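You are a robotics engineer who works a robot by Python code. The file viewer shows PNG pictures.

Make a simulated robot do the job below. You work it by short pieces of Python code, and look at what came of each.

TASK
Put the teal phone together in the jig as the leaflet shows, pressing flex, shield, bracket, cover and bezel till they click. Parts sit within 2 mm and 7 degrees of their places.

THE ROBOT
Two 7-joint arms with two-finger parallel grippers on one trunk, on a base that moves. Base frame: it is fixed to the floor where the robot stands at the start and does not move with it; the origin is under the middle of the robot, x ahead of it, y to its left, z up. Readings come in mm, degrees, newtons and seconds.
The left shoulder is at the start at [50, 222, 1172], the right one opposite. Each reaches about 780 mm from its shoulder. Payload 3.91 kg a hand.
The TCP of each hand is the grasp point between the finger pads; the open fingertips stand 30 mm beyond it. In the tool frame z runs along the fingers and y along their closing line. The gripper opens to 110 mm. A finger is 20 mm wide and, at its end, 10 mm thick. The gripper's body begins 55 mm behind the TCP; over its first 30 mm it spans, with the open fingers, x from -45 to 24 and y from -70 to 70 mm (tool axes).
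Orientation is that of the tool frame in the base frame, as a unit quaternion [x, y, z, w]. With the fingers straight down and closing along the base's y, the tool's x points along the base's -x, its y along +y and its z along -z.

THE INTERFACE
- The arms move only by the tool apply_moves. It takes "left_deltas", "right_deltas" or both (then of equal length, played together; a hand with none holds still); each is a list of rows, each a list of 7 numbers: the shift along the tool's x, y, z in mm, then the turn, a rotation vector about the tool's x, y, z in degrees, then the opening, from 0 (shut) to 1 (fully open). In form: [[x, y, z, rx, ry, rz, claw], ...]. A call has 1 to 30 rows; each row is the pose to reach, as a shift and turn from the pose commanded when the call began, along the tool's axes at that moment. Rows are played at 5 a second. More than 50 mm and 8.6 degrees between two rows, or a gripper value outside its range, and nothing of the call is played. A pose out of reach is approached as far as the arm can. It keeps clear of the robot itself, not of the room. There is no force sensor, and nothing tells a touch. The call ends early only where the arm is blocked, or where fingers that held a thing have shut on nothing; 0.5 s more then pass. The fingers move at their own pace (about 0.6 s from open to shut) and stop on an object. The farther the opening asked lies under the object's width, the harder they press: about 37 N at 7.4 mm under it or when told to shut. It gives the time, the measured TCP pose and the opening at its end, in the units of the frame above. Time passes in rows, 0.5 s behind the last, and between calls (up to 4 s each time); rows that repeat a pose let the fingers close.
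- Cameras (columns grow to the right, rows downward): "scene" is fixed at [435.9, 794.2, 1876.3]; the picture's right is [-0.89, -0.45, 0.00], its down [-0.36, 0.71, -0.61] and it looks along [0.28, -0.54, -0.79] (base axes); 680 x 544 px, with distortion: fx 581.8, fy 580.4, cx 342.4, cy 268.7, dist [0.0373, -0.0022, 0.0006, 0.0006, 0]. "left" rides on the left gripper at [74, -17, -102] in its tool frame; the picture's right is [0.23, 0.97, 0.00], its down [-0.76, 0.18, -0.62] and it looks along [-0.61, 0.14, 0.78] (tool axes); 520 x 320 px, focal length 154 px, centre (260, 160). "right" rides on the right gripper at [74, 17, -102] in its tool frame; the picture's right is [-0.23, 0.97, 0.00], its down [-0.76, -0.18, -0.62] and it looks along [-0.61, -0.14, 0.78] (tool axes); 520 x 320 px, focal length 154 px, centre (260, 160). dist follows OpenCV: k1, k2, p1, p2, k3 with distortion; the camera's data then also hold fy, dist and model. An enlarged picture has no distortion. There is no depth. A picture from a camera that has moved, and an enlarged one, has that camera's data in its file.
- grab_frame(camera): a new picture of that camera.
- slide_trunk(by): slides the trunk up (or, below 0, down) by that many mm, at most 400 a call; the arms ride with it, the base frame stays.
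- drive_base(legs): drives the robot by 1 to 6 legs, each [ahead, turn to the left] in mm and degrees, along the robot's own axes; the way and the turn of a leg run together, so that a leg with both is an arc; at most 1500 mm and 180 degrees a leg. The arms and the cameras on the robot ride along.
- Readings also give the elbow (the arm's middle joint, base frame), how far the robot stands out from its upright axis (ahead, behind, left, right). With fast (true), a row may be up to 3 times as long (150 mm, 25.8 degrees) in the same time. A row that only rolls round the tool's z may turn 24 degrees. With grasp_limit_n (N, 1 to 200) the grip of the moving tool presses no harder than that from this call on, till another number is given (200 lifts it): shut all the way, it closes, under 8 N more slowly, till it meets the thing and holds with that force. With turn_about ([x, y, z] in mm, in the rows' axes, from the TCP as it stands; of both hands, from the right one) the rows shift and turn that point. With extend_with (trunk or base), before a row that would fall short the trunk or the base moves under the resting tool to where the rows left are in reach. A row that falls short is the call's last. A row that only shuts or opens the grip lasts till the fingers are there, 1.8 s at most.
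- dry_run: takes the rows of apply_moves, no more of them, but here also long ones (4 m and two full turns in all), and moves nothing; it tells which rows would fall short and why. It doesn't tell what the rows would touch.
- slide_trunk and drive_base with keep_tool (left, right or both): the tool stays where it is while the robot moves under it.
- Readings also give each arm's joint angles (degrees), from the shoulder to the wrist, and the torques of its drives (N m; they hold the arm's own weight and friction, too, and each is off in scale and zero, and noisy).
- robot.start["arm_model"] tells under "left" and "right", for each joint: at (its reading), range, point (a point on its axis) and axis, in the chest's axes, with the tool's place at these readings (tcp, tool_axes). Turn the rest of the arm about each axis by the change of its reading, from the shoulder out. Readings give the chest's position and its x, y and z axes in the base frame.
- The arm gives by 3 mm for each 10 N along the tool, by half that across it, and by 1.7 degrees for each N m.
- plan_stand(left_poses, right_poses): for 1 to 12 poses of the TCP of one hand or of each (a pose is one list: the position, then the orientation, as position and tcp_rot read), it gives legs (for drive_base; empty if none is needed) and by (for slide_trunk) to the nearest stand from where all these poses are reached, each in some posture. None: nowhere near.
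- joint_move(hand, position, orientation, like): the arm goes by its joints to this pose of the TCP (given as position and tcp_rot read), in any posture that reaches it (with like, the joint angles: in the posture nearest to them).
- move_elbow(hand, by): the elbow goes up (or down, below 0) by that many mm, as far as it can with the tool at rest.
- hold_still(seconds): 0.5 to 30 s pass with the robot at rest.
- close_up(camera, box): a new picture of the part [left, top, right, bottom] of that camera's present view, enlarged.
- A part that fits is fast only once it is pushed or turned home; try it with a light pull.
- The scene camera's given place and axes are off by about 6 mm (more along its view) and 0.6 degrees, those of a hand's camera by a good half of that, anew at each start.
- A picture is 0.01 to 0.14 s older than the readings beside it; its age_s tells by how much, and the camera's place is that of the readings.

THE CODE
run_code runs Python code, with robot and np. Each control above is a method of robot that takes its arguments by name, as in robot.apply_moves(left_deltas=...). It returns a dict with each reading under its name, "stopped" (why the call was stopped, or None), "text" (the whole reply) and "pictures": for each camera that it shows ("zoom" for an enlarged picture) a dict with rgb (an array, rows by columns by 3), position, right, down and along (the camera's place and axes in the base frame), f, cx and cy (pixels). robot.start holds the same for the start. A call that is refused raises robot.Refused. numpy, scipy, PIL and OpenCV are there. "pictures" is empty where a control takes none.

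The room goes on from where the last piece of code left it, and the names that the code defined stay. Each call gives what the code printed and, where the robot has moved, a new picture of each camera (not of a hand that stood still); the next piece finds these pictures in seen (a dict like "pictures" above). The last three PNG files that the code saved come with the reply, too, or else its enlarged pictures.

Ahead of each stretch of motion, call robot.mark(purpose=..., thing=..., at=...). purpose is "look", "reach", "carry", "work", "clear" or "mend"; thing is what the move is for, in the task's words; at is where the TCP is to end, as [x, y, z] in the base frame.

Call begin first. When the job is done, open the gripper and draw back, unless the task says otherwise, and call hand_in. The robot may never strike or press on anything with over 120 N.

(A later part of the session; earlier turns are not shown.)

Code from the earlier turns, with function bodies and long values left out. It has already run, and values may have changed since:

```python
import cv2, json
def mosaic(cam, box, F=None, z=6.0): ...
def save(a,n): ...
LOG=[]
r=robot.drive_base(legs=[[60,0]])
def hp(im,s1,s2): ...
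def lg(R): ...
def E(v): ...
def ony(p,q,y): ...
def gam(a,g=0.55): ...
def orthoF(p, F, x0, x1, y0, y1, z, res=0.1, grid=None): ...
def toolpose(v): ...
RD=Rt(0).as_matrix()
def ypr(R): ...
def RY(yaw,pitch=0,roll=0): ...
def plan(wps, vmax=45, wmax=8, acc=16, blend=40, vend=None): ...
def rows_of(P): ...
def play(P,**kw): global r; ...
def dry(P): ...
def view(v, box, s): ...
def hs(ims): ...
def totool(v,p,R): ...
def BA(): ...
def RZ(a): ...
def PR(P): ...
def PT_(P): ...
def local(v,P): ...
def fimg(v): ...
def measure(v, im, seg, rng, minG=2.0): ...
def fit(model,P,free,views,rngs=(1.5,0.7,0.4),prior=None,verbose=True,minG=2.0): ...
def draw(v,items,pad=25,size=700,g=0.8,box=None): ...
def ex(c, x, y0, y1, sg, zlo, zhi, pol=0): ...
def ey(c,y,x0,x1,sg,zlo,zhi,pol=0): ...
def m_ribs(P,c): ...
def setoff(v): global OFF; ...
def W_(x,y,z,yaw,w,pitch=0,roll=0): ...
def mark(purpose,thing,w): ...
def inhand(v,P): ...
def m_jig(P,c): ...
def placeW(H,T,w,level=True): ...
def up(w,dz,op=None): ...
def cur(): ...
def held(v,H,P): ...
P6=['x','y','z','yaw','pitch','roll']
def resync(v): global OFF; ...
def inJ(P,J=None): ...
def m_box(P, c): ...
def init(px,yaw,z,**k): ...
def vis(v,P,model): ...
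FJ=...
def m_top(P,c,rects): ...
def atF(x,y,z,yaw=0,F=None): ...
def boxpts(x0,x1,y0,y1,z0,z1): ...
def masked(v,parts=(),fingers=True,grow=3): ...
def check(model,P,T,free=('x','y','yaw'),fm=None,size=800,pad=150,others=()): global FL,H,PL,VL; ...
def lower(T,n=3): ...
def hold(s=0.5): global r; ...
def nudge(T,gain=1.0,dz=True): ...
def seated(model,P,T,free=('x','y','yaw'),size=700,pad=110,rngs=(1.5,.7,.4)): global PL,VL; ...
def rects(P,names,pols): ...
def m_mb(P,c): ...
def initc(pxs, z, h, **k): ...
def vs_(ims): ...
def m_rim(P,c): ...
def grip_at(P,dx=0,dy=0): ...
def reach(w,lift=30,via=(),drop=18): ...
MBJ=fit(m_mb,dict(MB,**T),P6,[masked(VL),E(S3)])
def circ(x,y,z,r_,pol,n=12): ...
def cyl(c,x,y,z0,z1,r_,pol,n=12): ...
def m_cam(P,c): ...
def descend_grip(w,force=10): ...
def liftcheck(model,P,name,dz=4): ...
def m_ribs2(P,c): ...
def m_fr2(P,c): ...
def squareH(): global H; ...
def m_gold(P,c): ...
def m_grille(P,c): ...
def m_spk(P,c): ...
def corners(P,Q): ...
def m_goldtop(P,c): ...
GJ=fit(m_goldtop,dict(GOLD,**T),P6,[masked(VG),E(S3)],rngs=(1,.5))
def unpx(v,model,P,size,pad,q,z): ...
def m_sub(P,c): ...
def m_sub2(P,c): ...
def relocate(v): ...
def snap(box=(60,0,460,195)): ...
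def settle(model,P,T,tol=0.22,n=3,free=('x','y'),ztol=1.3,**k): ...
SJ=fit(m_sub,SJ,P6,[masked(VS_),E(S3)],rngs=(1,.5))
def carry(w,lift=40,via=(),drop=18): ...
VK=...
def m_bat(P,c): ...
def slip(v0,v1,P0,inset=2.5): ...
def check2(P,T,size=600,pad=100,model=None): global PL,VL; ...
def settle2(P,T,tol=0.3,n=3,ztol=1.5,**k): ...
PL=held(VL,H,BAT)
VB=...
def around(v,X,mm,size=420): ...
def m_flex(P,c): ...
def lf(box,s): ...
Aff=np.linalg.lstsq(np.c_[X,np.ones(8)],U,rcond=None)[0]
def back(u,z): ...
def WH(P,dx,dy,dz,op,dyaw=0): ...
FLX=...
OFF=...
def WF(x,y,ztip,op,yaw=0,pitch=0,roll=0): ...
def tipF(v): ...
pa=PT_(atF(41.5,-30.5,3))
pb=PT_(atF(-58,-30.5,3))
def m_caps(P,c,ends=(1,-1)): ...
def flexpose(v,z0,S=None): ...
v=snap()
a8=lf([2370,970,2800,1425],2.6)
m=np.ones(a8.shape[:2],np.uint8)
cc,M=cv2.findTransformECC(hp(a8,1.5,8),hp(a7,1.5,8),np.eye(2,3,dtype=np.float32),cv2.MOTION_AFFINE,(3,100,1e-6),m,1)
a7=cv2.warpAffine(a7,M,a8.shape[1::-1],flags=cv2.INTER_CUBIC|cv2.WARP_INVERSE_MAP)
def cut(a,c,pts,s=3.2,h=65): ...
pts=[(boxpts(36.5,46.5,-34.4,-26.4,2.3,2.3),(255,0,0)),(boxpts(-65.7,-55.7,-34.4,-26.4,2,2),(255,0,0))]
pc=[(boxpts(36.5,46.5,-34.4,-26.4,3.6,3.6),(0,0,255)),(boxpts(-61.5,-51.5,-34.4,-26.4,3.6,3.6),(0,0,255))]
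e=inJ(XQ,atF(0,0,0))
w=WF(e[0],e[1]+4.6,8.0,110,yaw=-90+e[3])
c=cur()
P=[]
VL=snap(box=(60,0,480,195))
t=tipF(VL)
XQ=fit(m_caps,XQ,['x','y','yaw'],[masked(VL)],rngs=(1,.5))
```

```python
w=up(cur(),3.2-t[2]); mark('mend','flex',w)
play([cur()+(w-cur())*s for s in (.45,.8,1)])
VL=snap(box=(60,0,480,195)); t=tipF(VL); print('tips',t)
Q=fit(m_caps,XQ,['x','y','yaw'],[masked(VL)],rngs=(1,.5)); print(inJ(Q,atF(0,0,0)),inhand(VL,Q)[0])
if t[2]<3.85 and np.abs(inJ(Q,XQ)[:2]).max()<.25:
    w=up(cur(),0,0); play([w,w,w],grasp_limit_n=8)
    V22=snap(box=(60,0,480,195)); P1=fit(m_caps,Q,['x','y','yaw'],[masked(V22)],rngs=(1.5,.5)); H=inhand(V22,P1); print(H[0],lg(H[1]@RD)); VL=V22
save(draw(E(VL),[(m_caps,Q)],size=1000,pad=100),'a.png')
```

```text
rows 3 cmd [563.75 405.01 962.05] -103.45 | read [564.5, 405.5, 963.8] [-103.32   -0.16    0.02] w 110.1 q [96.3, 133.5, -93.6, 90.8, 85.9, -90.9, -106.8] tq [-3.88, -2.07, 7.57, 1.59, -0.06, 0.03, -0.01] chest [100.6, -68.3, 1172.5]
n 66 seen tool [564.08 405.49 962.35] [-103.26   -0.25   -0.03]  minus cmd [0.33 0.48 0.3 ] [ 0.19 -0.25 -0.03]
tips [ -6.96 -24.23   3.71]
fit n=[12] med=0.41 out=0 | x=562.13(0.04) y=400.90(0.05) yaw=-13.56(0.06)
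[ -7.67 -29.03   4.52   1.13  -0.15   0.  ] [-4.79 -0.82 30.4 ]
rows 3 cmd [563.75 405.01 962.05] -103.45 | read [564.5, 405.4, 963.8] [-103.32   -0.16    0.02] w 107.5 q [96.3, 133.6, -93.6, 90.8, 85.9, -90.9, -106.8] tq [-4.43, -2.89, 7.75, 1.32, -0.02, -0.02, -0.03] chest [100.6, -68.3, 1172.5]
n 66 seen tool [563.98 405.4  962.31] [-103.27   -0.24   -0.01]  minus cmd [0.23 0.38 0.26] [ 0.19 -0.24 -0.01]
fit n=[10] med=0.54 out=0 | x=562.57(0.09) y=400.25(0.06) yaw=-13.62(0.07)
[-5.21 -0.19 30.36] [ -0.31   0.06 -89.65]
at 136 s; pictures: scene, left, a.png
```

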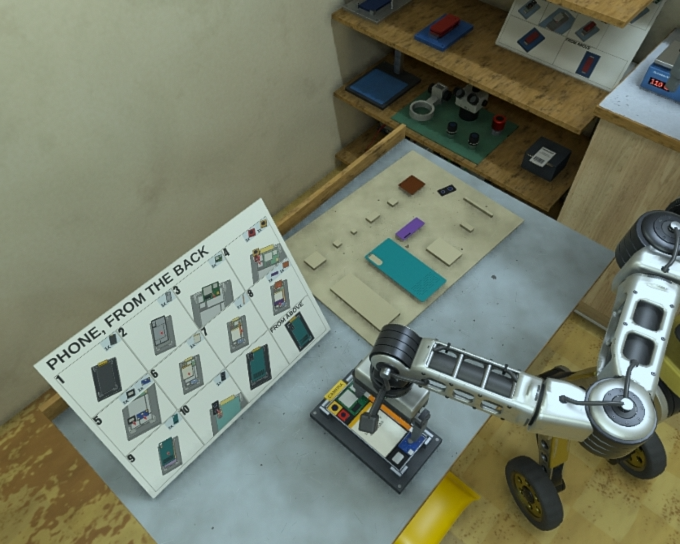

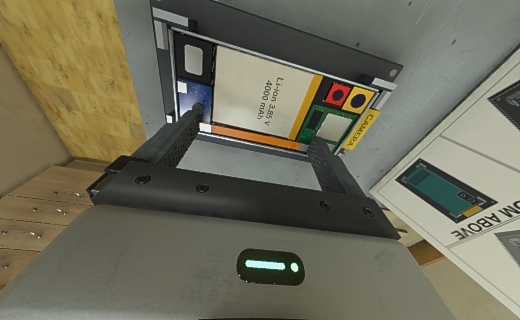

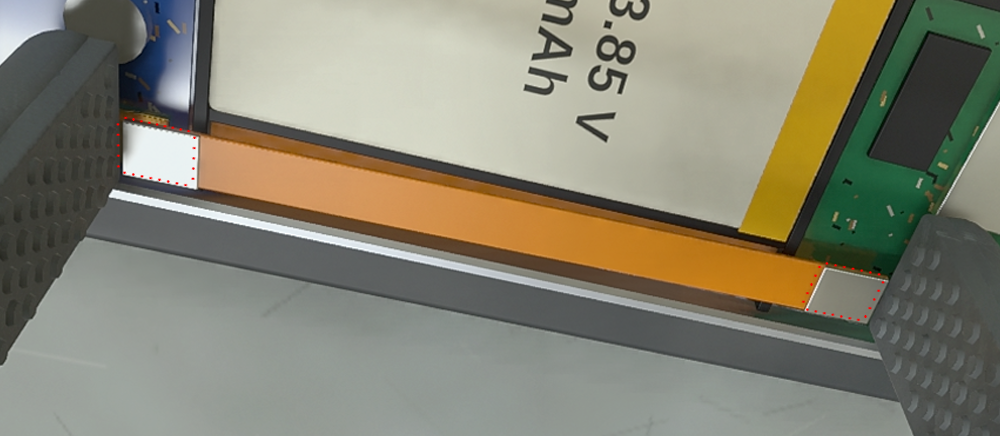

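```python
setoff(V22); TX=atF(-7.4,-30.45,5.3)
w=placeW(H,TX,0); mark('mend','flex',w)
c=cur(); top=up(w,22)
P=[up(c,1.5),up(c,5)]+[up(c+(w-c)*s,d) for s,d in ((.2,11),(.5,18),(.8,22),(1,22),(1,17),(1,10),(1,5.5),(1,4))]
play(P); check2(FLX,TX,model=m_caps,size=1000)
Q=fit(m_caps,PL,['x','y','yaw'],[masked(VL)],rngs=(1,.5)); print(inJ(Q,PL))
if np.abs(inJ(Q,PL)[:2]).max()<.4:
    w,P=lower(TX); play(P); check2(FLX,TX,model=m_caps,size=1000)
```

```text
rows 10 cmd [563.27 404.07 966.84] -104.52 | read [564.3, 404.5, 966.2] [-104.7     0.05   -0.25] w 107.5 q [96.4, 133.6, -92.8, 91.5, 85.4, -92.1, -107.6] tq [-3.92, -1.86, 7.42, 1.63, -0.1, 0.04, -0.02] chest [100.6, -69.4, 1171.7]
n 72 seen tool [563.52 403.84 967.14] [-104.57    0.02   -0.27]  minus cmd [ 0.25 -0.23  0.3 ] [-0.06 -0.21 -0.28]
part - target [ 0.01 -0.58  4.03 -0.24  0.11  0.26] | tips over floor 8.5
fit n=[10] med=0.25 out=2 | x=561.87(0.09) y=398.79(0.04) yaw=-14.89(0.04)
[ 0.   -0.11  0.    0.04  0.   -0.  ]
rows 3 cmd [563.4  404.63 962.81] -104.27 | read [563.0, 404.8, 963.0] [-104.13    0.23   -0.11] w 107.5 q [96.7, 133.7, -93.8, 91.4, 85.2, -91.2, -107.2] tq [-3.87, -3.5, 7.43, 1.59, -0.04, 0.03, 0.0] chest [100.6, -69.4, 1171.7]
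n 68 seen tool [563.11 404.54 962.26] [-104.18    0.06   -0.19]  minus cmd [-0.3  -0.1  -0.55] [ 0.09 -0.18 -0.2 ]
part - target [-0.49  0.01 -0.85  0.15  0.03  0.29] | tips over floor 3.62
at 139 s; pictures: scene, a.png
```

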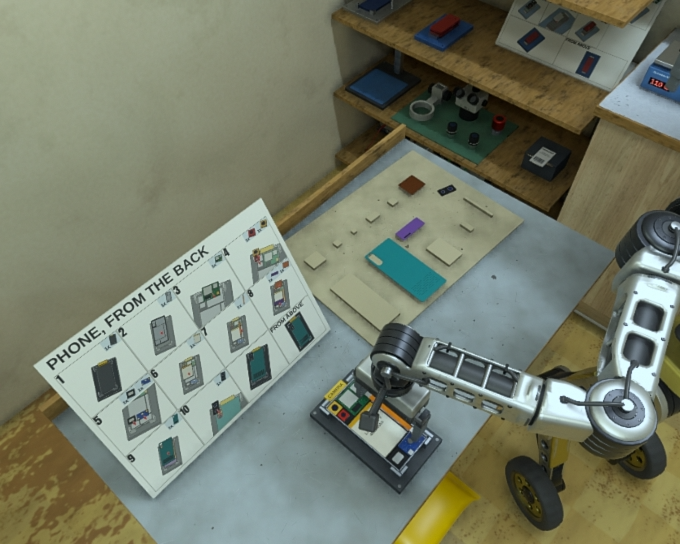

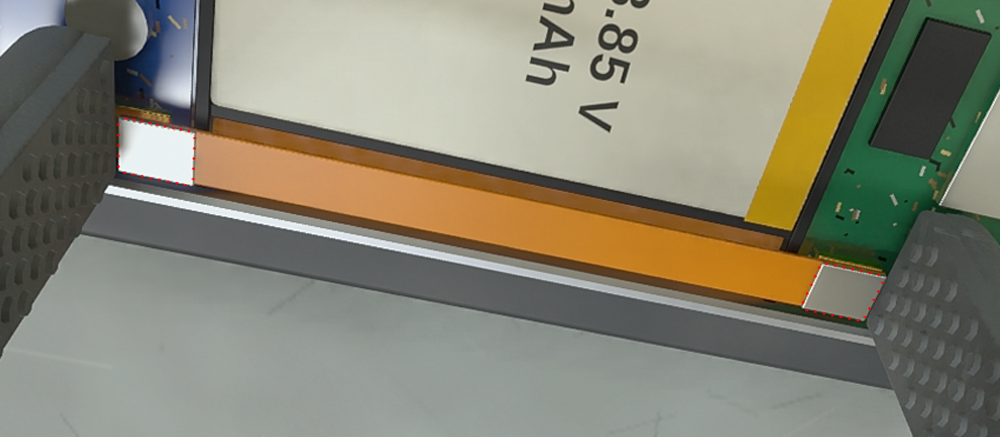

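```python
w=cur(); w[:3]+=PR(FJ)@[0.5,0,0]; mark('mend','flex',w); play([w,up(w,0,110)])
VL=snap(box=(60,0,480,195)); setoff(VL)
XQ=fit(m_caps,dict(FLX,**atF(-7.5,-30.5,4.52)),['x','y','yaw'],[masked(VL)],rngs=(1,.5)); e=inJ(XQ,atF(0,0,0)); print('flex',e,'tips',tipF(VL))
c=cur(); dz=tipF(VL)[2]
if abs(e[0]+7.4)<.9 and abs(e[1]+30.45)<.7:
    mark('work','flex',up(c,-dz))
    play([up(c,5.5-dz),up(c,7-dz),up(c,7-dz,91),up(c,6-dz,91)]+[up(c,z-dz,91) for z in (5,4,3,2,1,0,0)])
    VP=snap(box=(60,0,480,195)); print('tips',tipF(VP))
    Q=fit(m_caps,dict(XQ,z=FJ['z']+3.1),['x','y','yaw'],[masked(VP)],rngs=(1,.5)); print('flex',inJ(Q,atF(0,0,0)))
    save(draw(E(VP),[(m_caps,Q)],size=1000,pad=100),'a.png')
```

```text
rows 2 cmd [563.89 404.51 962.81] -104.27 | read [564.7, 404.9, 963.5] [-104.13    0.23   -0.11] w 107.5 q [96.6, 133.6, -93.7, 91.2, 85.3, -91.3, -107.2] tq [-4.41, -2.19, 7.53, 1.58, -0.07, 0.05, 0.0] chest [100.6, -69.4, 1171.7]
n 69 seen tool [563.93 404.55 962.63] [-104.13    0.05   -0.21]  minus cmd [ 0.04  0.04 -0.18] [ 0.15 -0.19 -0.22]
fit n=[10] med=0.54 out=1 | x=562.23(0.07) y=399.46(0.07) yaw=-14.44(0.08)
flex [ -7.21 -30.4    4.52   0.24   0.     0.  ] tips [ -6.97 -25.02   3.99]
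rows 11 cmd [563.89 404.51 958.82] -104.27 | read [563.0, 404.6, 961.6] [-104.13    0.21   -0.27] w 107.5 q [96.5, 133.4, -94.0, 91.2, 85.2, -91.1, -107.1] tq [-4.65, -2.98, 6.14, 1.1, 0.06, 0.02, -0.02] chest [100.4, -69.7, 1171.7]
n 67 seen tool [563.96 404.33 961.3 ] [-104.12    0.17   -0.43]  minus cmd [ 0.07 -0.18  2.48] [ 0.15 -0.07 -0.44]
tips [ -7.01 -25.16   2.66]
fit n=[10] med=0.57 out=1 | x=562.09(0.07) y=399.30(0.07) yaw=-14.32(0.08)
flex [ -7.3  -30.59   3.1    0.37   0.     0.  ]
at 142 s; pictures: scene, a.png
```

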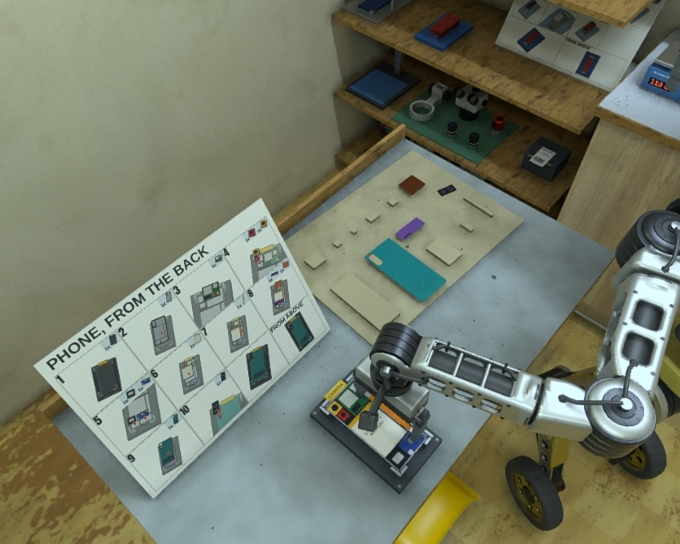

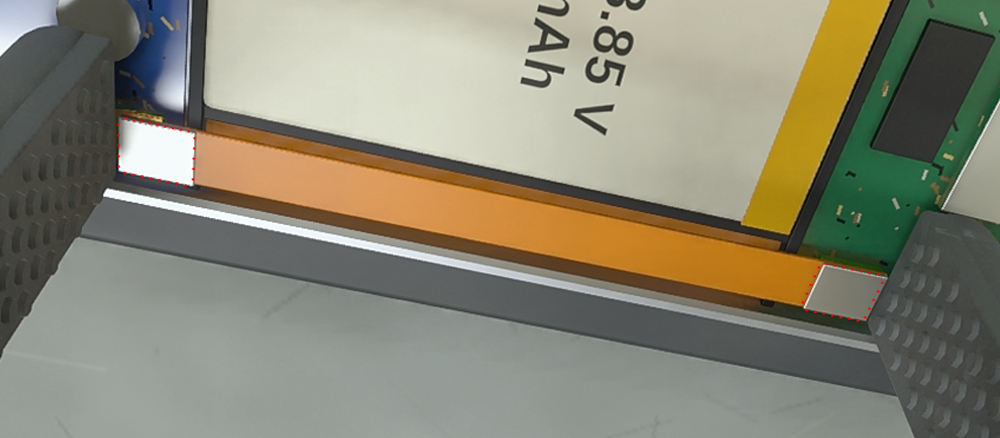

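```python
def flexfit(v,z0,free=('x','y','z','yaw')):
    Q=fit(m_caps,dict(XQ,z=FJ['z']+z0),list(free),[masked(v)],rngs=(1,.5),verbose=False); print('flex',inJ(Q,atF(0,0,0))); return Q
flexfit(VP,3.4)
c=cur(); play([up(c,-.8),up(c,-1.6),up(c,-2.2),up(c,-2.2)])
VP=snap(box=(60,0,480,195)); print('tips',tipF(VP)); flexfit(VP,3.1)
w=up(cur(),0,110); mark('clear','flex',w); play([w]*5); print(r['clock'],LOG[-2]['clock'])
VP2=snap(box=(60,0,480,195)); print('tips',tipF(VP2)); Q=flexfit(VP2,3.5)
save(vs_([draw(E(VP),[(m_caps,Q)],size=1000,pad=60),draw(E(VP2),[(m_caps,Q)],size=1000,pad=60)]),'a.png')
```

```text
flex [ -7.18 -30.27   3.69   0.36   0.     0.  ]
rows 4 cmd [563.89 404.51 956.62] -104.27 | read [563.1, 404.4, 961.2] [-104.06    0.33   -0.61] w 107.5 q [96.4, 133.2, -94.2, 91.1, 85.1, -91.1, -107.1] tq [-4.45, -2.47, 4.38, 1.08, 0.22, 0.09, 0.0] chest [100.4, -70.4, 1171.4]
n 64 seen tool [564.02 404.12 960.82] [-104.17    0.33   -0.71]  minus cmd [ 0.13 -0.39  4.2 ] [ 0.1   0.09 -0.72]
tips [ -7.05 -25.26   2.18]
flex [ -7.22 -30.31   3.47   0.38   0.     0.  ]
rows 5 cmd [563.89 404.51 956.62] -104.27 | read [563.0, 404.4, 961.2] [-104.06    0.33   -0.61] w 107.5 q [96.4, 133.2, -94.2, 91.1, 85.1, -91.1, -107.0] tq [-3.98, -1.83, 4.42, 1.19, 0.19, 0.17, -0.02] chest [100.4, -70.4, 1171.3]
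144.2 143.0
n 66 seen tool [563.96 404.08 960.79] [-104.16    0.32   -0.74]  minus cmd [ 0.07 -0.43  4.17] [ 0.12  0.08 -0.75]
tips [ -7.11 -25.32   2.16]
flex [ -7.29 -30.37   3.46   0.41   0.     0.  ]
at 144 s; pictures: scene, a.png
```

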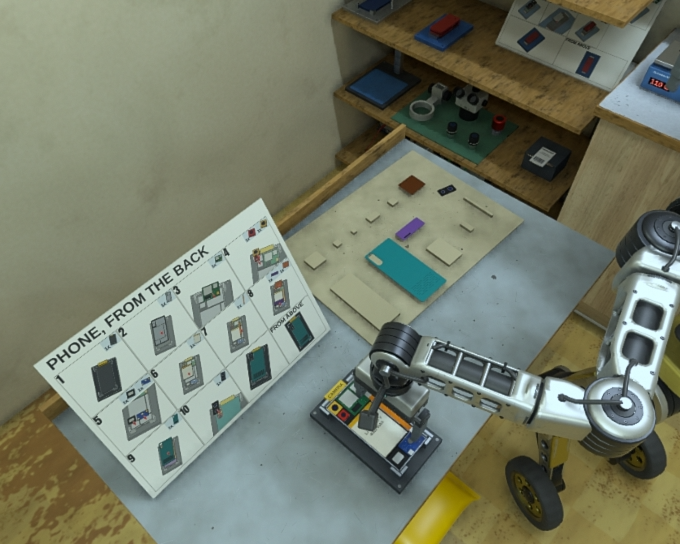

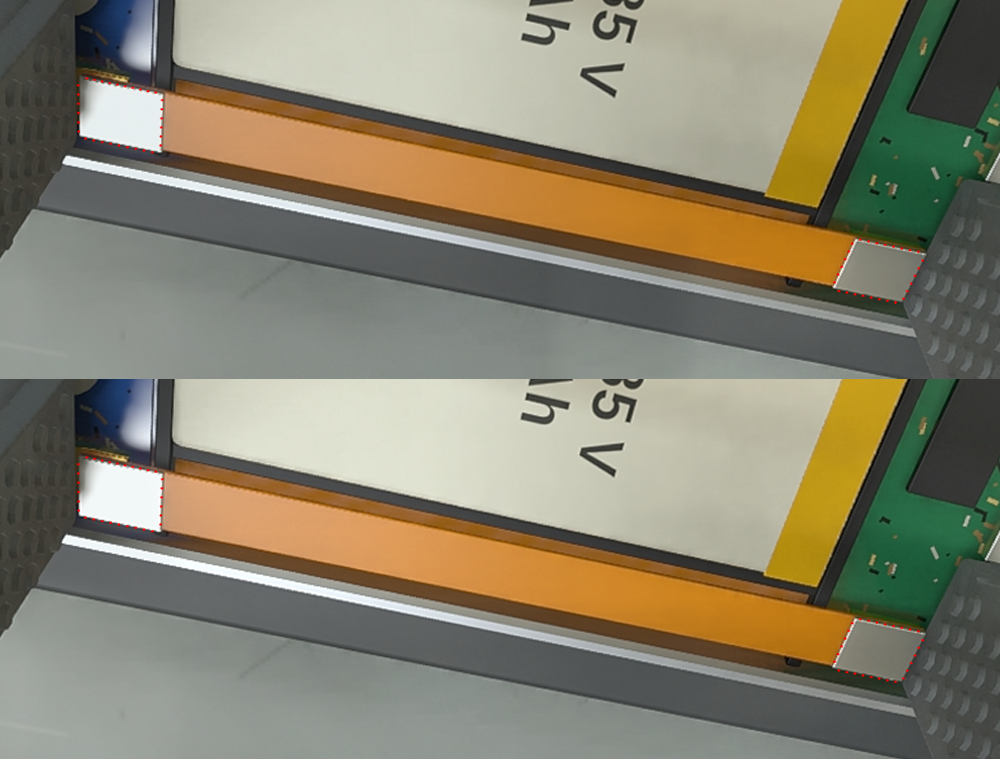

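```python
w=up(cur(),1.5,0); mark('mend','flex',w); play([w]*3,grasp_limit_n=200)
if r['left_gripper_width']>100:
    w=up(cur(),0,110); mark('clear','flex',w); play([w]*3)
VP2=snap(box=(60,0,480,195)); print('tips',tipF(VP2)); Q=flexfit(VP2,3.7)
save(draw(E(VP2),[(m_caps,Q)],size=1000,pad=60),'a.png')
```

```text
rows 3 cmd [563.89 404.51 958.12] -104.27 | read [562.7, 404.5, 961.3] [-104.22    0.4    -0.7 ] w 106.8 q [96.3, 133.3, -94.1, 91.1, 85.2, -91.2, -107.1] tq [-4.04, -2.31, 5.81, 1.39, 0.1, 0.17, -0.01] chest [100.6, -70.1, 1171.2]
rows 3 cmd [563.89 404.51 958.12] -104.27 | read [564.1, 405.1, 960.8] [-104.29    0.44   -0.38] w 109.5 q [96.4, 133.4, -94.1, 91.4, 85.1, -90.9, -107.1] tq [-4.65, -1.56, 4.44, 0.91, 0.12, -0.15, -0.01] chest [100.7, -70.3, 1171.3]
n 67 seen tool [564.38 403.68 961.14] [-104.3     0.4    -0.43]  minus cmd [ 0.5  -0.83  3.01] [-0.03  0.16 -0.44]
tips [ -6.43 -25.56   2.5 ]
flex [ -7.41 -30.43   4.6    0.58   0.     0.  ]
at 146 s; pictures: scene, a.png
```

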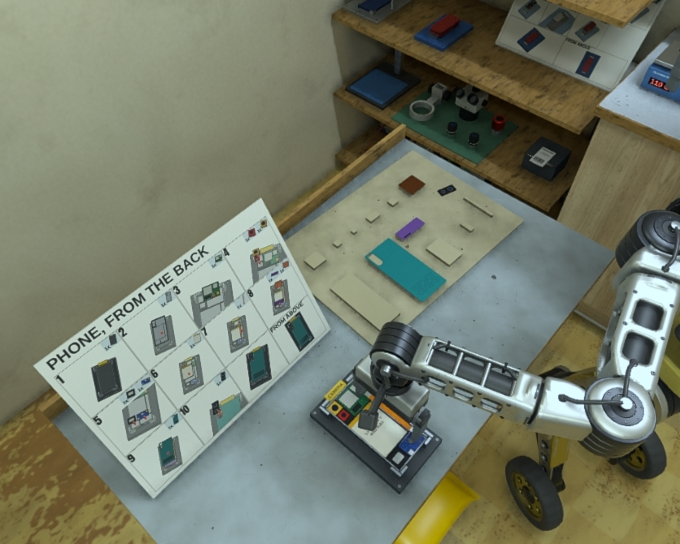

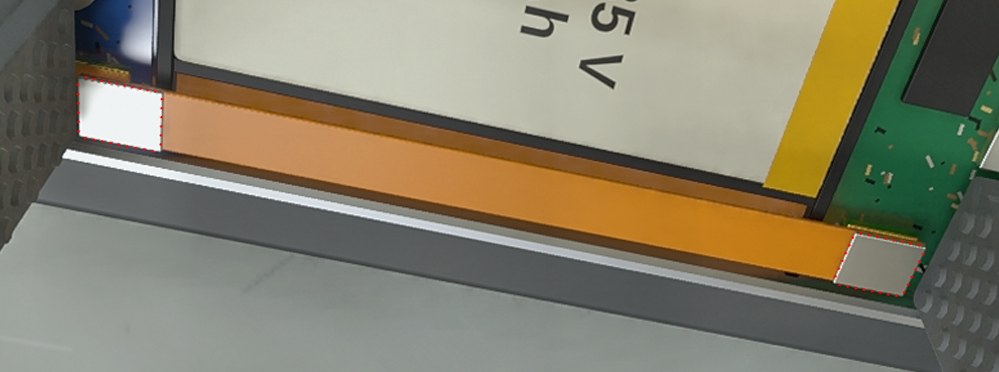

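```python
c=cur(); c2=c.copy(); c2[:3]+=PR(FJ)@[-0.5,0,0]
mark('work','flex',c2)
play([up(c2,2),up(c2,3.5),up(c2,5.5),up(c2,7.5),up(c2,8),up(c2,8,91)])
VL=snap(box=(60,0,480,195)); t=tipF(VL); print('tips',t); XQ=flexfit(VL,4.5,('x','y','yaw')); e=inJ(XQ,atF(0,0,0))
if abs(e[0]+7.4)<.9 and abs(e[1]+30.45)<.8 and r['left_gripper_width']<93.5 and t[1]>-25.9:
    c=cur(); play([up(c,z-t[2]) for z in (5.5,4.5,3.5,2.5,1.5,0.3,-1,-1,-1)])
    VP=snap(box=(60,0,480,195)); print('tips',tipF(VP)); VL=VP
save(draw(E(VL),[(m_flex,dict(XQ,z=FJ['z']+3.1))],size=1100,pad=80),'a.png')
```

```text
rows 6 cmd [563.4  404.63 966.12] -104.27 | read [563.2, 404.1, 967.2] [-104.13    0.18    0.14] w 91.1 q [96.1, 133.7, -93.0, 91.4, 85.6, -91.4, -107.3] tq [-4.44, -2.48, 7.77, 1.28, -0.02, 0.02, -0.04] chest [101.1, -68.6, 1171.2]
n 75 seen tool [563.55 404.75 966.18] [-104.18    0.1    -0.02]  minus cmd [0.15 0.12 0.06] [ 0.09 -0.14 -0.03]
tips [ -7.28 -24.89   7.54]
flex [ -7.35 -30.4    4.5    0.69   0.     0.  ]
rows 9 cmd [563.4  404.63 957.59] -104.27 | read [564.1, 405.2, 962.8] [-104.13    0.25    0.05] w 91.1 q [96.3, 133.6, -93.9, 91.2, 85.4, -90.7, -107.4] tq [-4.37, -2.39, 4.11, 1.28, 0.16, 0.06, -0.02] chest [99.3, -69.5, 1171.7]
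n 70 seen tool [563.62 404.67 962.01] [-104.19    0.18   -0.1 ]  minus cmd [0.22 0.04 4.42] [ 0.08 -0.06 -0.11]
tips [ -7.24 -24.91   3.37]
at 149 s; pictures: scene, left, a.png
```

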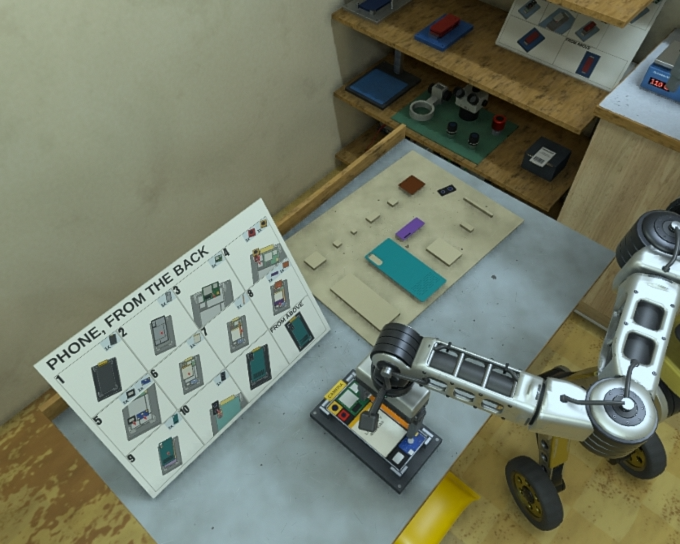

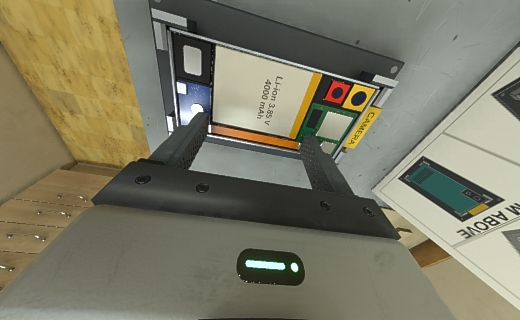

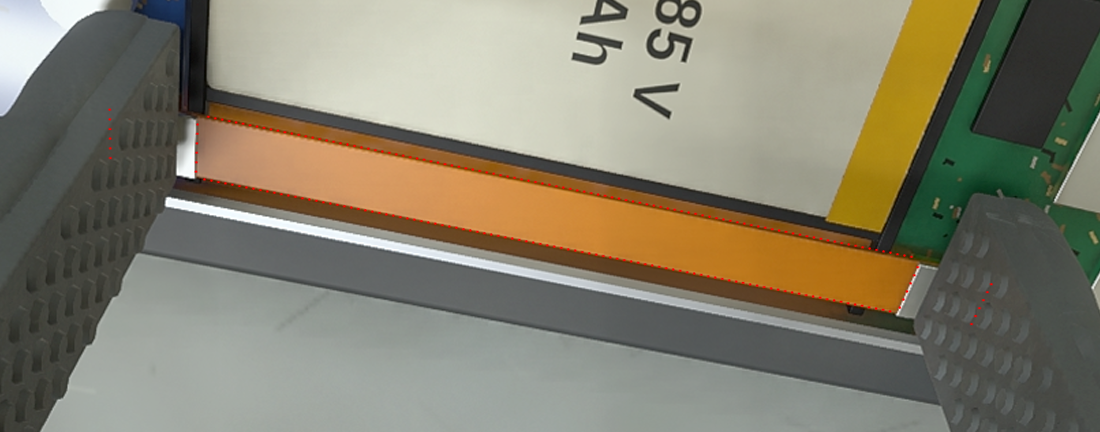

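```python
c=cur(); play([up(c,d) for d in (-1.8,-3.5,-3.5,-3.5,-1.5,1,3,4.2,5.2,6.2,7.5,9)])
VL=snap(box=(60,0,480,195)); t=tipF(VL); print('tips',t); Q=flexfit(VL,3.7)
save(draw(E(VL),[(m_caps,Q)],size=1100,pad=80),'a.png')
```

```text
rows 12 cmd [563.4  404.63 966.59] -104.27 | read [565.0, 405.0, 966.6] [-104.13    0.18    0.14] w 91.1 q [95.7, 133.6, -92.9, 91.4, 85.9, -91.2, -107.2] tq [-4.62, -1.88, 7.95, 1.49, -0.02, -0.04, -0.01] chest [100.7, -69.4, 1173.1]
n 70 seen tool [564.28 404.27 966.51] [-104.19    0.12   -0.02]  minus cmd [ 0.88 -0.36 -0.07] [ 0.08 -0.12 -0.03]
tips [ -6.46 -25.16   7.87]
flex [ -7.12 -30.4    4.76   0.69   0.     0.  ]
at 152 s; pictures: scene, left, a.png
```

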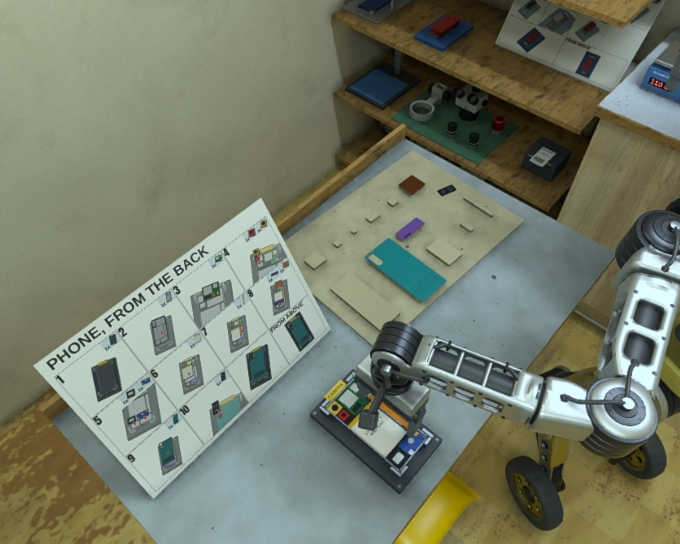

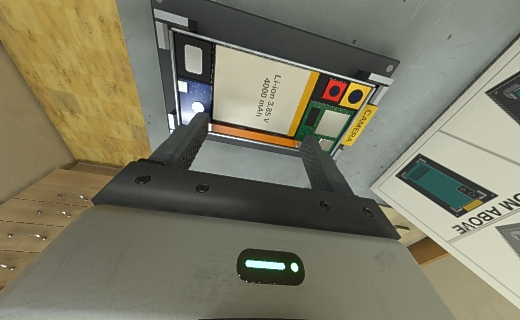

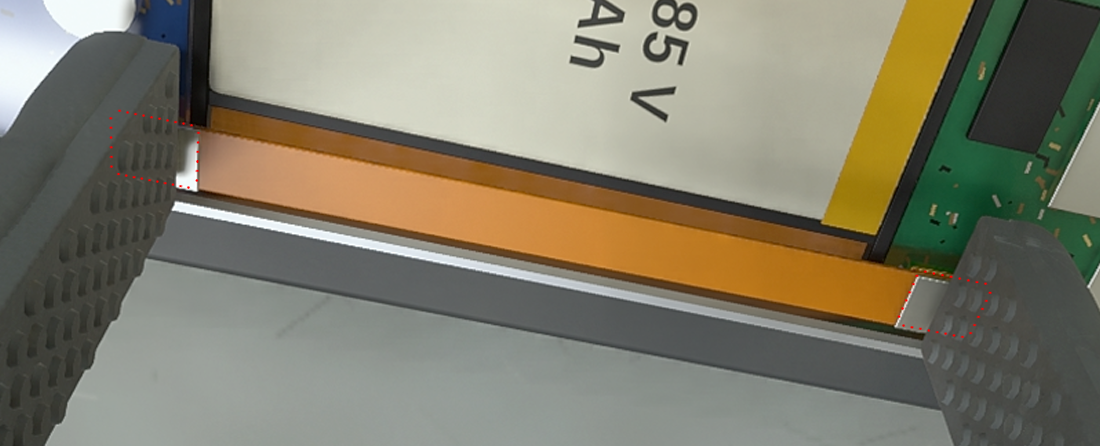

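```python
S3=mosaic('scene',[300,360,450,500])
def m_flex2(P,c):
    S=m_flex(P,c); return [ey(c,-P['b'],-42,42,-1,0,0,[-1,-.5,0]),ey(c,P['b'],-42,42,1,-P['h'],0,[-1,-.5,0]),S[2],S[5]]
XQ=fit(m_flex2,dict(Q,z=FJ['z']+4.52,y=Q['y']-.4),['x','y','z','yaw'],[masked(VL),E(S3)],rngs=(1,.5)); print(inJ(XQ,atF(0,0,0)))
Q=fit(m_flex2,dict(XQ,z=FJ['z']+3.0,y=XQ['y']+.3),['x','y','z','yaw'],[masked(VP)],rngs=(1,.5)); print('pressed',inJ(Q,atF(0,0,0)))
vv=[masked(VL),masked(VK),masked(VB)]
for n,m,P in (('main',m_mb,MBJ),('sub',m_sub,SJ),('gold',m_goldtop,GJ)):
    Q=fit(m,P,P6,vv[:2] if n=='gold' else vv,rngs=(1,.5),verbose=False); print(n,inJ(Q,atF(0,0,0)))
save(hs([gam(view(VL,[160,10,400,180],.85)['rgb'],.8),around(S3,PT_(atF(-40,-20,3)),55,700)]),'a.png')
```

```text
fit n=[26, 22] med=0.28 out=4 | x=562.19(0.05) y=398.65(0.07) z=931.65(0.12) yaw=-14.16(0.05)
[ -7.04 -31.19   4.21   0.53   0.     0.  ]
fit n=[25] med=0.04 out=0 | x=559.94(0.21) y=396.37(0.27) z=924.52(0.56) yaw=-14.19(0.04)
pressed [ -8.64 -33.96  -2.92   0.49   0.     0.  ]
main [ 55.41 -11.11   1.45   0.38   0.34   0.19]
sub [-66.62 -14.96   0.89   0.19   0.26   0.75]
gold [67.66 26.1   3.82  1.1  -2.51  0.76]
at 152 s; pictures: a.png
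```

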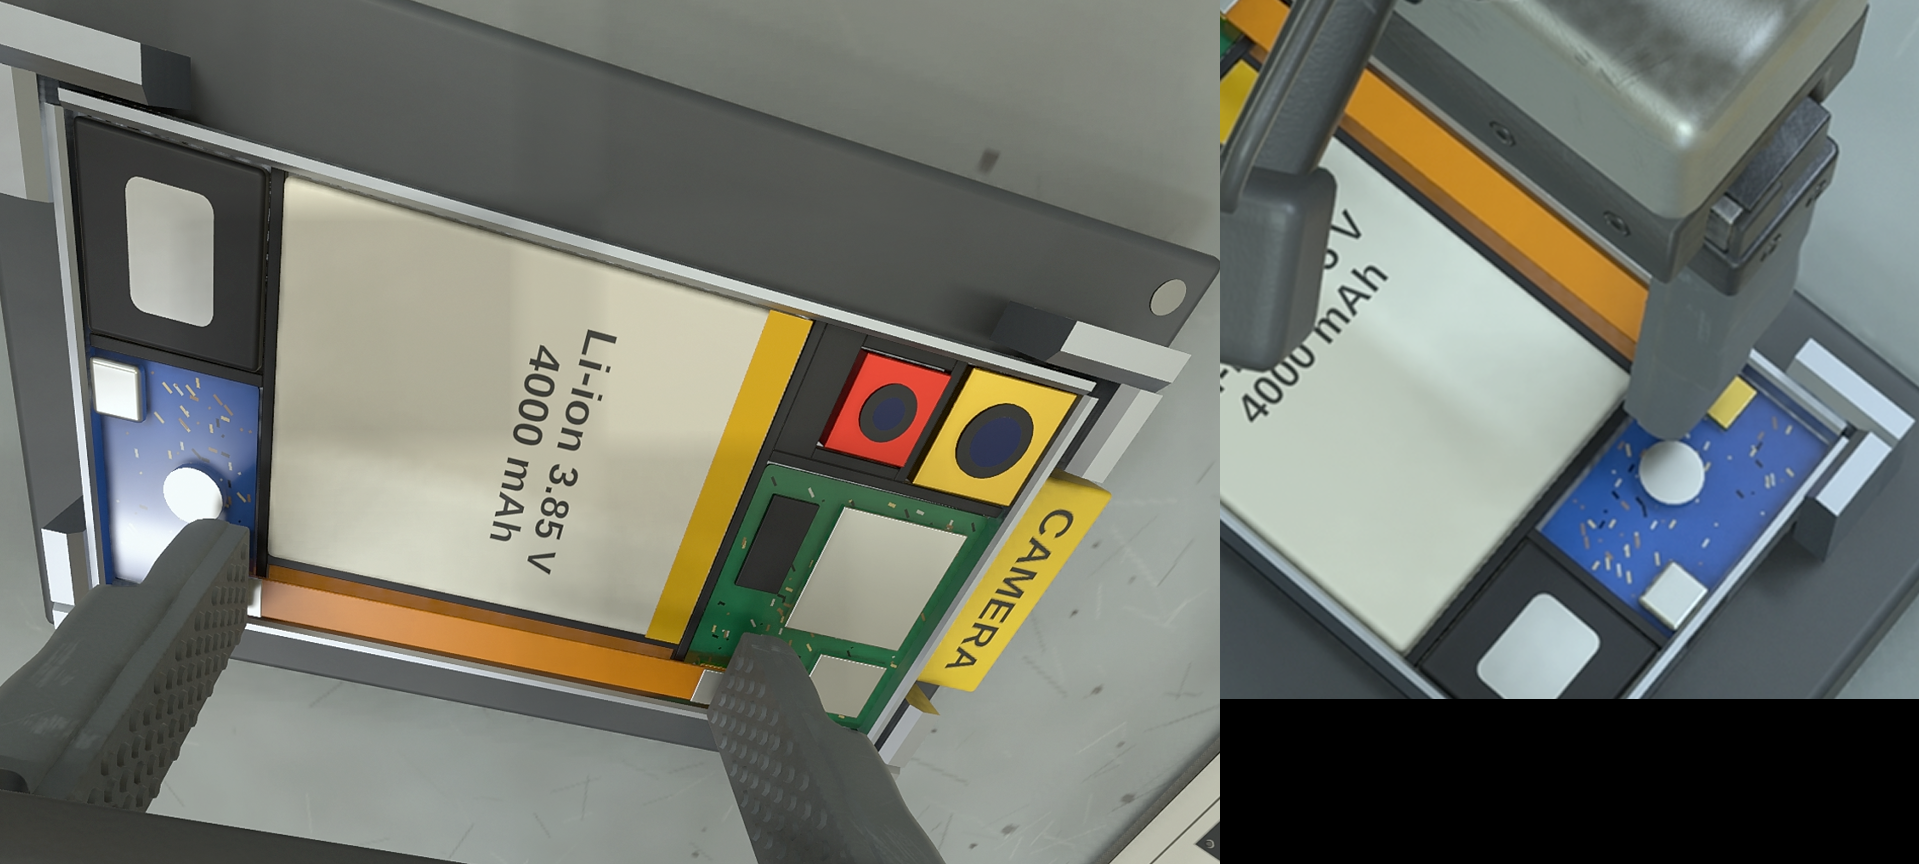

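```python
import io,contextlib
def quiet(f,*a,**k):
    with contextlib.redirect_stdout(io.StringIO()): return f(*a,**k)
c=cur(); t0=tipF(VL); mark('work','flex',up(c,-4.5)); PROF=[]
for zs in ([6.3,5.4],[4.7],[4.0],[3.2],[2.2],[0,-2],[-4.5,-7],[-10,-13,-13]):
    try: quiet(play,[up(c,z-t0[2]) for z in zs])
    except RuntimeError: print('STOP',r['stopped']); break
    v=quiet(snap,box=(60,0,480,195)); t=tipF(v)
    Q=fit(m_flex2,dict(XQ,z=FJ['z']+min(4.4,max(3,t[2]-.5))),['x','y','yaw'],[masked(v)],rngs=(1,.5),verbose=False)
    PROF.append(v); print(zs[-1],'tips',t,'over',round(t[2]-zs[-1],2),'tq3',r['left_joint torques'][2],'tilt',ypr(toolpose(v)[1])[1:],'flex',inJ(Q,atF(0,0,0))[:4])
save(draw(E(v),[(m_flex2,Q)],size=1000,pad=80),'a.png')
```

```text
5.4 tips [ -7.21 -24.55   5.66] over 0.26 tq3 7.71 tilt [ 0.11 -0.02] flex [ -7.   -31.27   4.4    0.62]
4.7 tips [ -6.8  -25.01   4.71] over 0.01 tq3 7.56 tilt [ 0.08 -0.01] flex [ -6.84 -31.4    4.21   0.58]
4.0 tips [ -6.63 -25.24   3.81] over -0.19 tq3 7.62 tilt [ 0.1  -0.02] flex [ -6.7  -31.63   3.31   0.54]
3.2 tips [ -6.59 -25.2    3.52] over 0.32 tq3 6.9 tilt [0.11 0.02] flex [ -6.67 -31.6    3.02   0.56]
2.2 tips [ -6.64 -25.25   3.53] over 1.33 tq3 5.44 tilt [ 0.12 -0.02] flex [ -6.72 -31.63   3.03   0.56]
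-2 tips [ -6.68 -25.37   3.33] over 5.33 tq3 2.3 tilt [ 0.3  -0.07] flex [ -6.78 -31.7    3.     0.54]
-7 tips [ -6.7  -25.39   3.12] over 10.12 tq3 -1.96 tilt [ 0.29 -0.06] flex [ -6.77 -31.67   3.     0.53]
-13 tips [ -6.73 -25.42   2.87] over 15.87 tq3 -6.84 tilt [ 0.4  -0.09] flex [ -6.75 -31.63   3.     0.52]
at 157 s; pictures: scene, left, a.png
```

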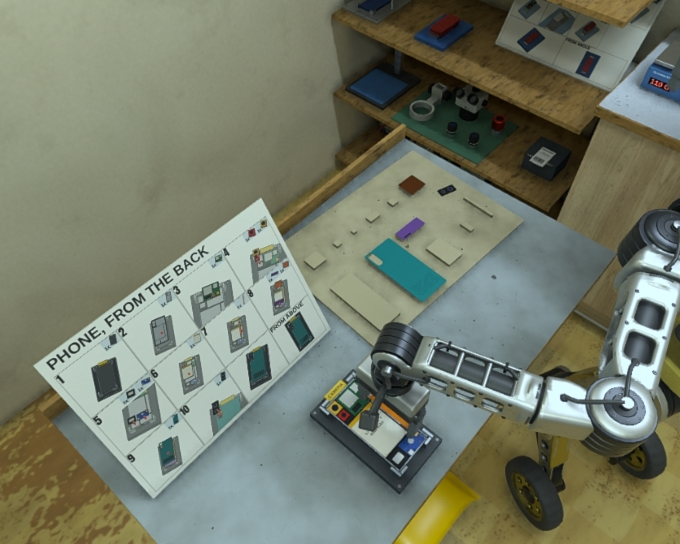

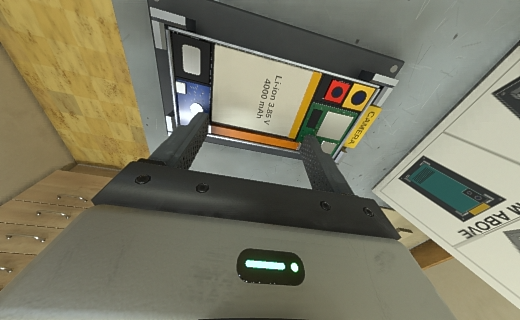

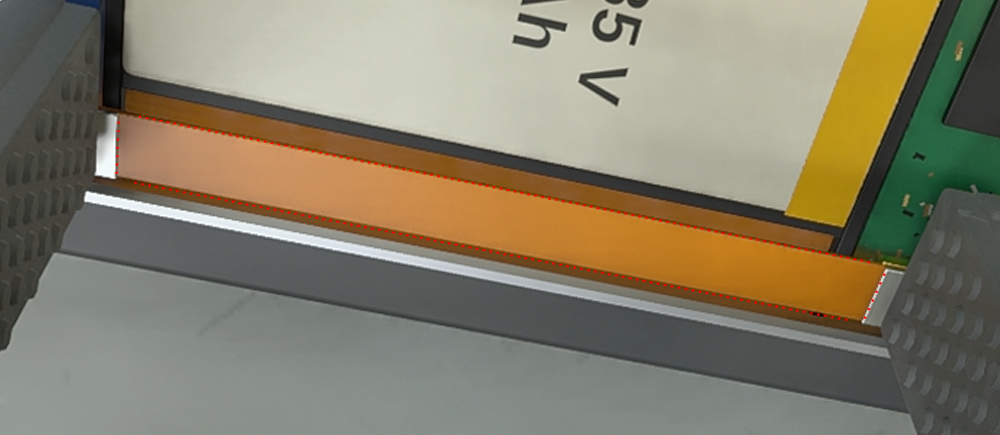

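```python
def cz(z,dx=0,dy=0):
    w=up(c,z-t0[2]); w[:3]+=PR(FJ)@[dx,dy,0]; return w
def obs(z):
    v=quiet(snap,box=(60,0,480,195)); t=tipF(v)
    Q=fit(m_flex2,dict(XQ,z=FJ['z']+min(4.4,max(3,t[2]-.5))),['x','y','yaw'],[masked(v)],rngs=(1.3,.5),verbose=False)
    print(z,'tips',t,'over',round(t[2]-z,2),'tq3',r['left_joint torques'][2],'flex',inJ(Q,atF(0,0,0))[:4]); return v,Q
quiet(play,[cz(z) for z in (-10,-6,-2,1,2.8,3.4)]); v,Q=obs(3.4)
e=inJ(Q,atF(-7.4,-30.45,0)); dx,dy=np.clip(-e[:2],-1.3,1.3)
quiet(play,[cz(3.6,dx/2,dy/2),cz(3.8,dx,dy),cz(4.6,dx,dy),cz(5.5,dx,dy),cz(6.5,dx,dy)]); VL,Q=obs(6.5)
S3=mosaic('scene',[330,370,440,460])
XQ=fit(m_flex2,Q,['x','y','z','yaw'],[masked(VL),E(S3)],rngs=(1,.5)); print(inJ(XQ,atF(0,0,0)))
save(hs([draw(E(VL),[(m_flex2,XQ)],size=1000,pad=80),around(S3,PT_(atF(-10,-30,3)),45,500)]),'a.png')
```

```text
3.4 tips [ -7.33 -24.74   3.89] over 0.49 tq3 7.61 flex [ -7.39 -31.09   3.39   0.52]
6.5 tips [ -7.08 -24.32   6.78] over 0.28 tq3 7.64 flex [ -7.11 -30.76   4.4    0.72]
fit n=[26, 22] med=0.30 out=2 | x=562.23(0.05) y=399.13(0.07) z=931.59(0.12) yaw=-14.06(0.05)
[ -7.12 -30.71   4.15   0.62   0.     0.  ]
at 160 s; pictures: scene, left, a.png
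```

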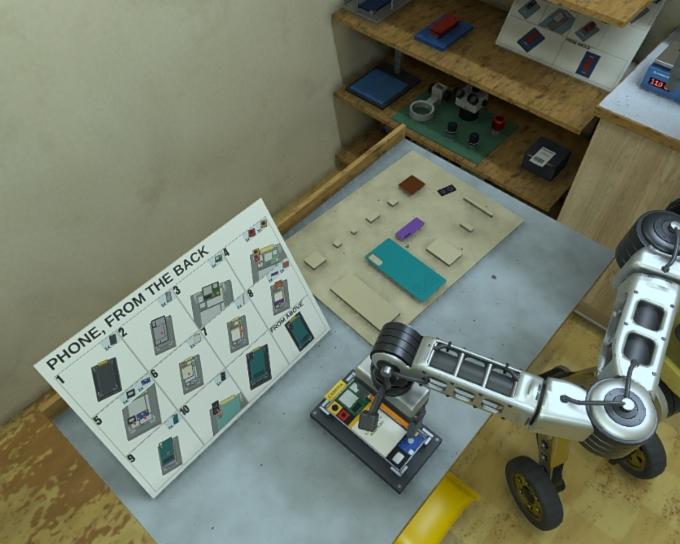

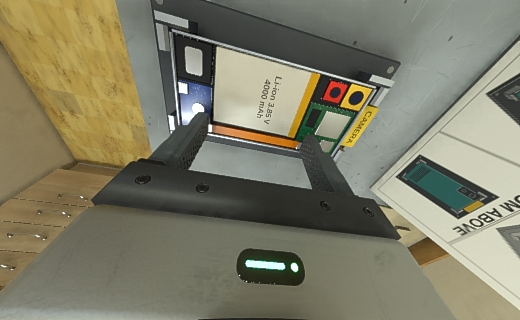

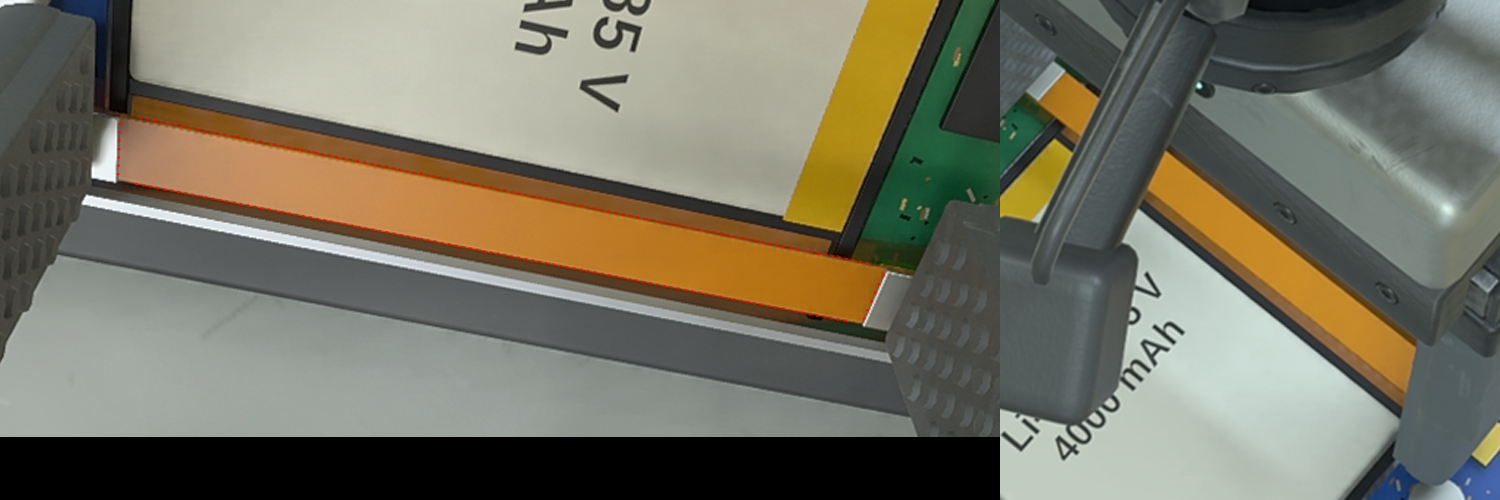

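```python
setoff(VL); e=inJ(XQ,atF(0,0,0))
w=WF(e[0]-.2,e[1]+5.9,6.8,110,yaw=-90+e[3]); w[5:]=cur()[5:]; mark('mend','flex',w)
play([w,w])
VL=snap(box=(60,0,480,195)); t=tipF(VL); print('tips',t); XQ=flexfit(VL,4.4,('x','y','yaw')); h=inhand(VL,XQ)[0]; print(h)
if abs(h[1])<0.75 and r['left_gripper_width']>109.5:
    w=up(cur(),2.9-t[2]); w[:3]+=PR(FJ)@[(h[1]+.1)*.7,0,0]
    play([cur()+(w-cur())*s for s in (.4,.75,1)])
    VL=snap(box=(60,0,480,195)); t=tipF(VL); print('tips',t); Q=flexfit(VL,4.4); print(inhand(VL,Q)[0])
    if t[2]<3.7 and inJ(Q,atF(0,0,0))[2]>4.1:
        w=up(cur(),0,0); play([w,w,w],grasp_limit_n=8)
        V22=snap(box=(60,0,480,195)); P1=flexfit(V22,4.45,('x','y','yaw')); H=inhand(V22,P1); print(H[0],lg(H[1]@RD)); VL=V22; Q=P1
save(draw(E(VL),[(m_caps,Q)],size=1000,pad=80),'a.png')
```

```text
rows 2 cmd [563.19 404.9  965.23] -104.14 | read [564.2, 405.1, 965.7] [-104.13    0.18    0.14] w 110.0 q [96.2, 133.6, -93.1, 91.2, 85.6, -91.3, -107.5] tq [-4.43, -2.65, 7.67, 1.23, -0.04, 0.01, -0.04] chest [101.6, -69.0, 1172.2]
n 68 seen tool [563.91 405.37 965.26] [-104.19    0.1    -0.02]  minus cmd [0.72 0.48 0.03] [-0.05 -0.14 -0.03]
tips [ -7.09 -24.19   6.62]
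flex [ -7.13 -30.64   4.4    0.62   0.     0.  ]
[-6.45 -0.1  33.41]
rows 3 cmd [563.2  404.9  961.51] -104.14 | read [562.3, 406.4, 962.9] [-104.13    0.18    0.14] w 110.0 q [96.3, 133.8, -93.8, 91.4, 85.4, -90.8, -107.4] tq [-4.34, -3.32, 7.21, 0.98, -0.05, -0.03, 0.0] chest [101.5, -69.0, 1172.3]
n 65 seen tool [563.09 404.92 961.81] [-104.2     0.11   -0.02]  minus cmd [-0.1   0.02  0.3 ] [-0.06 -0.13 -0.04]
tips [ -7.77 -24.84   3.17]
flex [ -7.15 -30.49   4.56   0.62   0.     0.  ]
[-5.65  0.57 29.79]
rows 3 cmd [563.2  404.9  961.51] -104.14 | read [562.3, 406.4, 962.9] [-104.13    0.09    0.07] w 107.6 q [96.3, 133.8, -93.8, 91.4, 85.4, -90.8, -107.3] tq [-4.36, -2.66, 7.72, 1.37, -0.02, 0.0, -0.04] chest [101.6, -69.0, 1172.2]
n 66 seen tool [563.04 404.91 961.89] [-104.17    0.13   -0.1 ]  minus cmd [-0.16  0.01  0.39] [-0.03 -0.11 -0.11]
flex [ -8.07 -30.7    4.45   0.72   0.     0.  ]
[-5.84 -0.27 29.99] [  0.02  -0.18 -90.21]
at 162 s; pictures: scene, left, a.png
```

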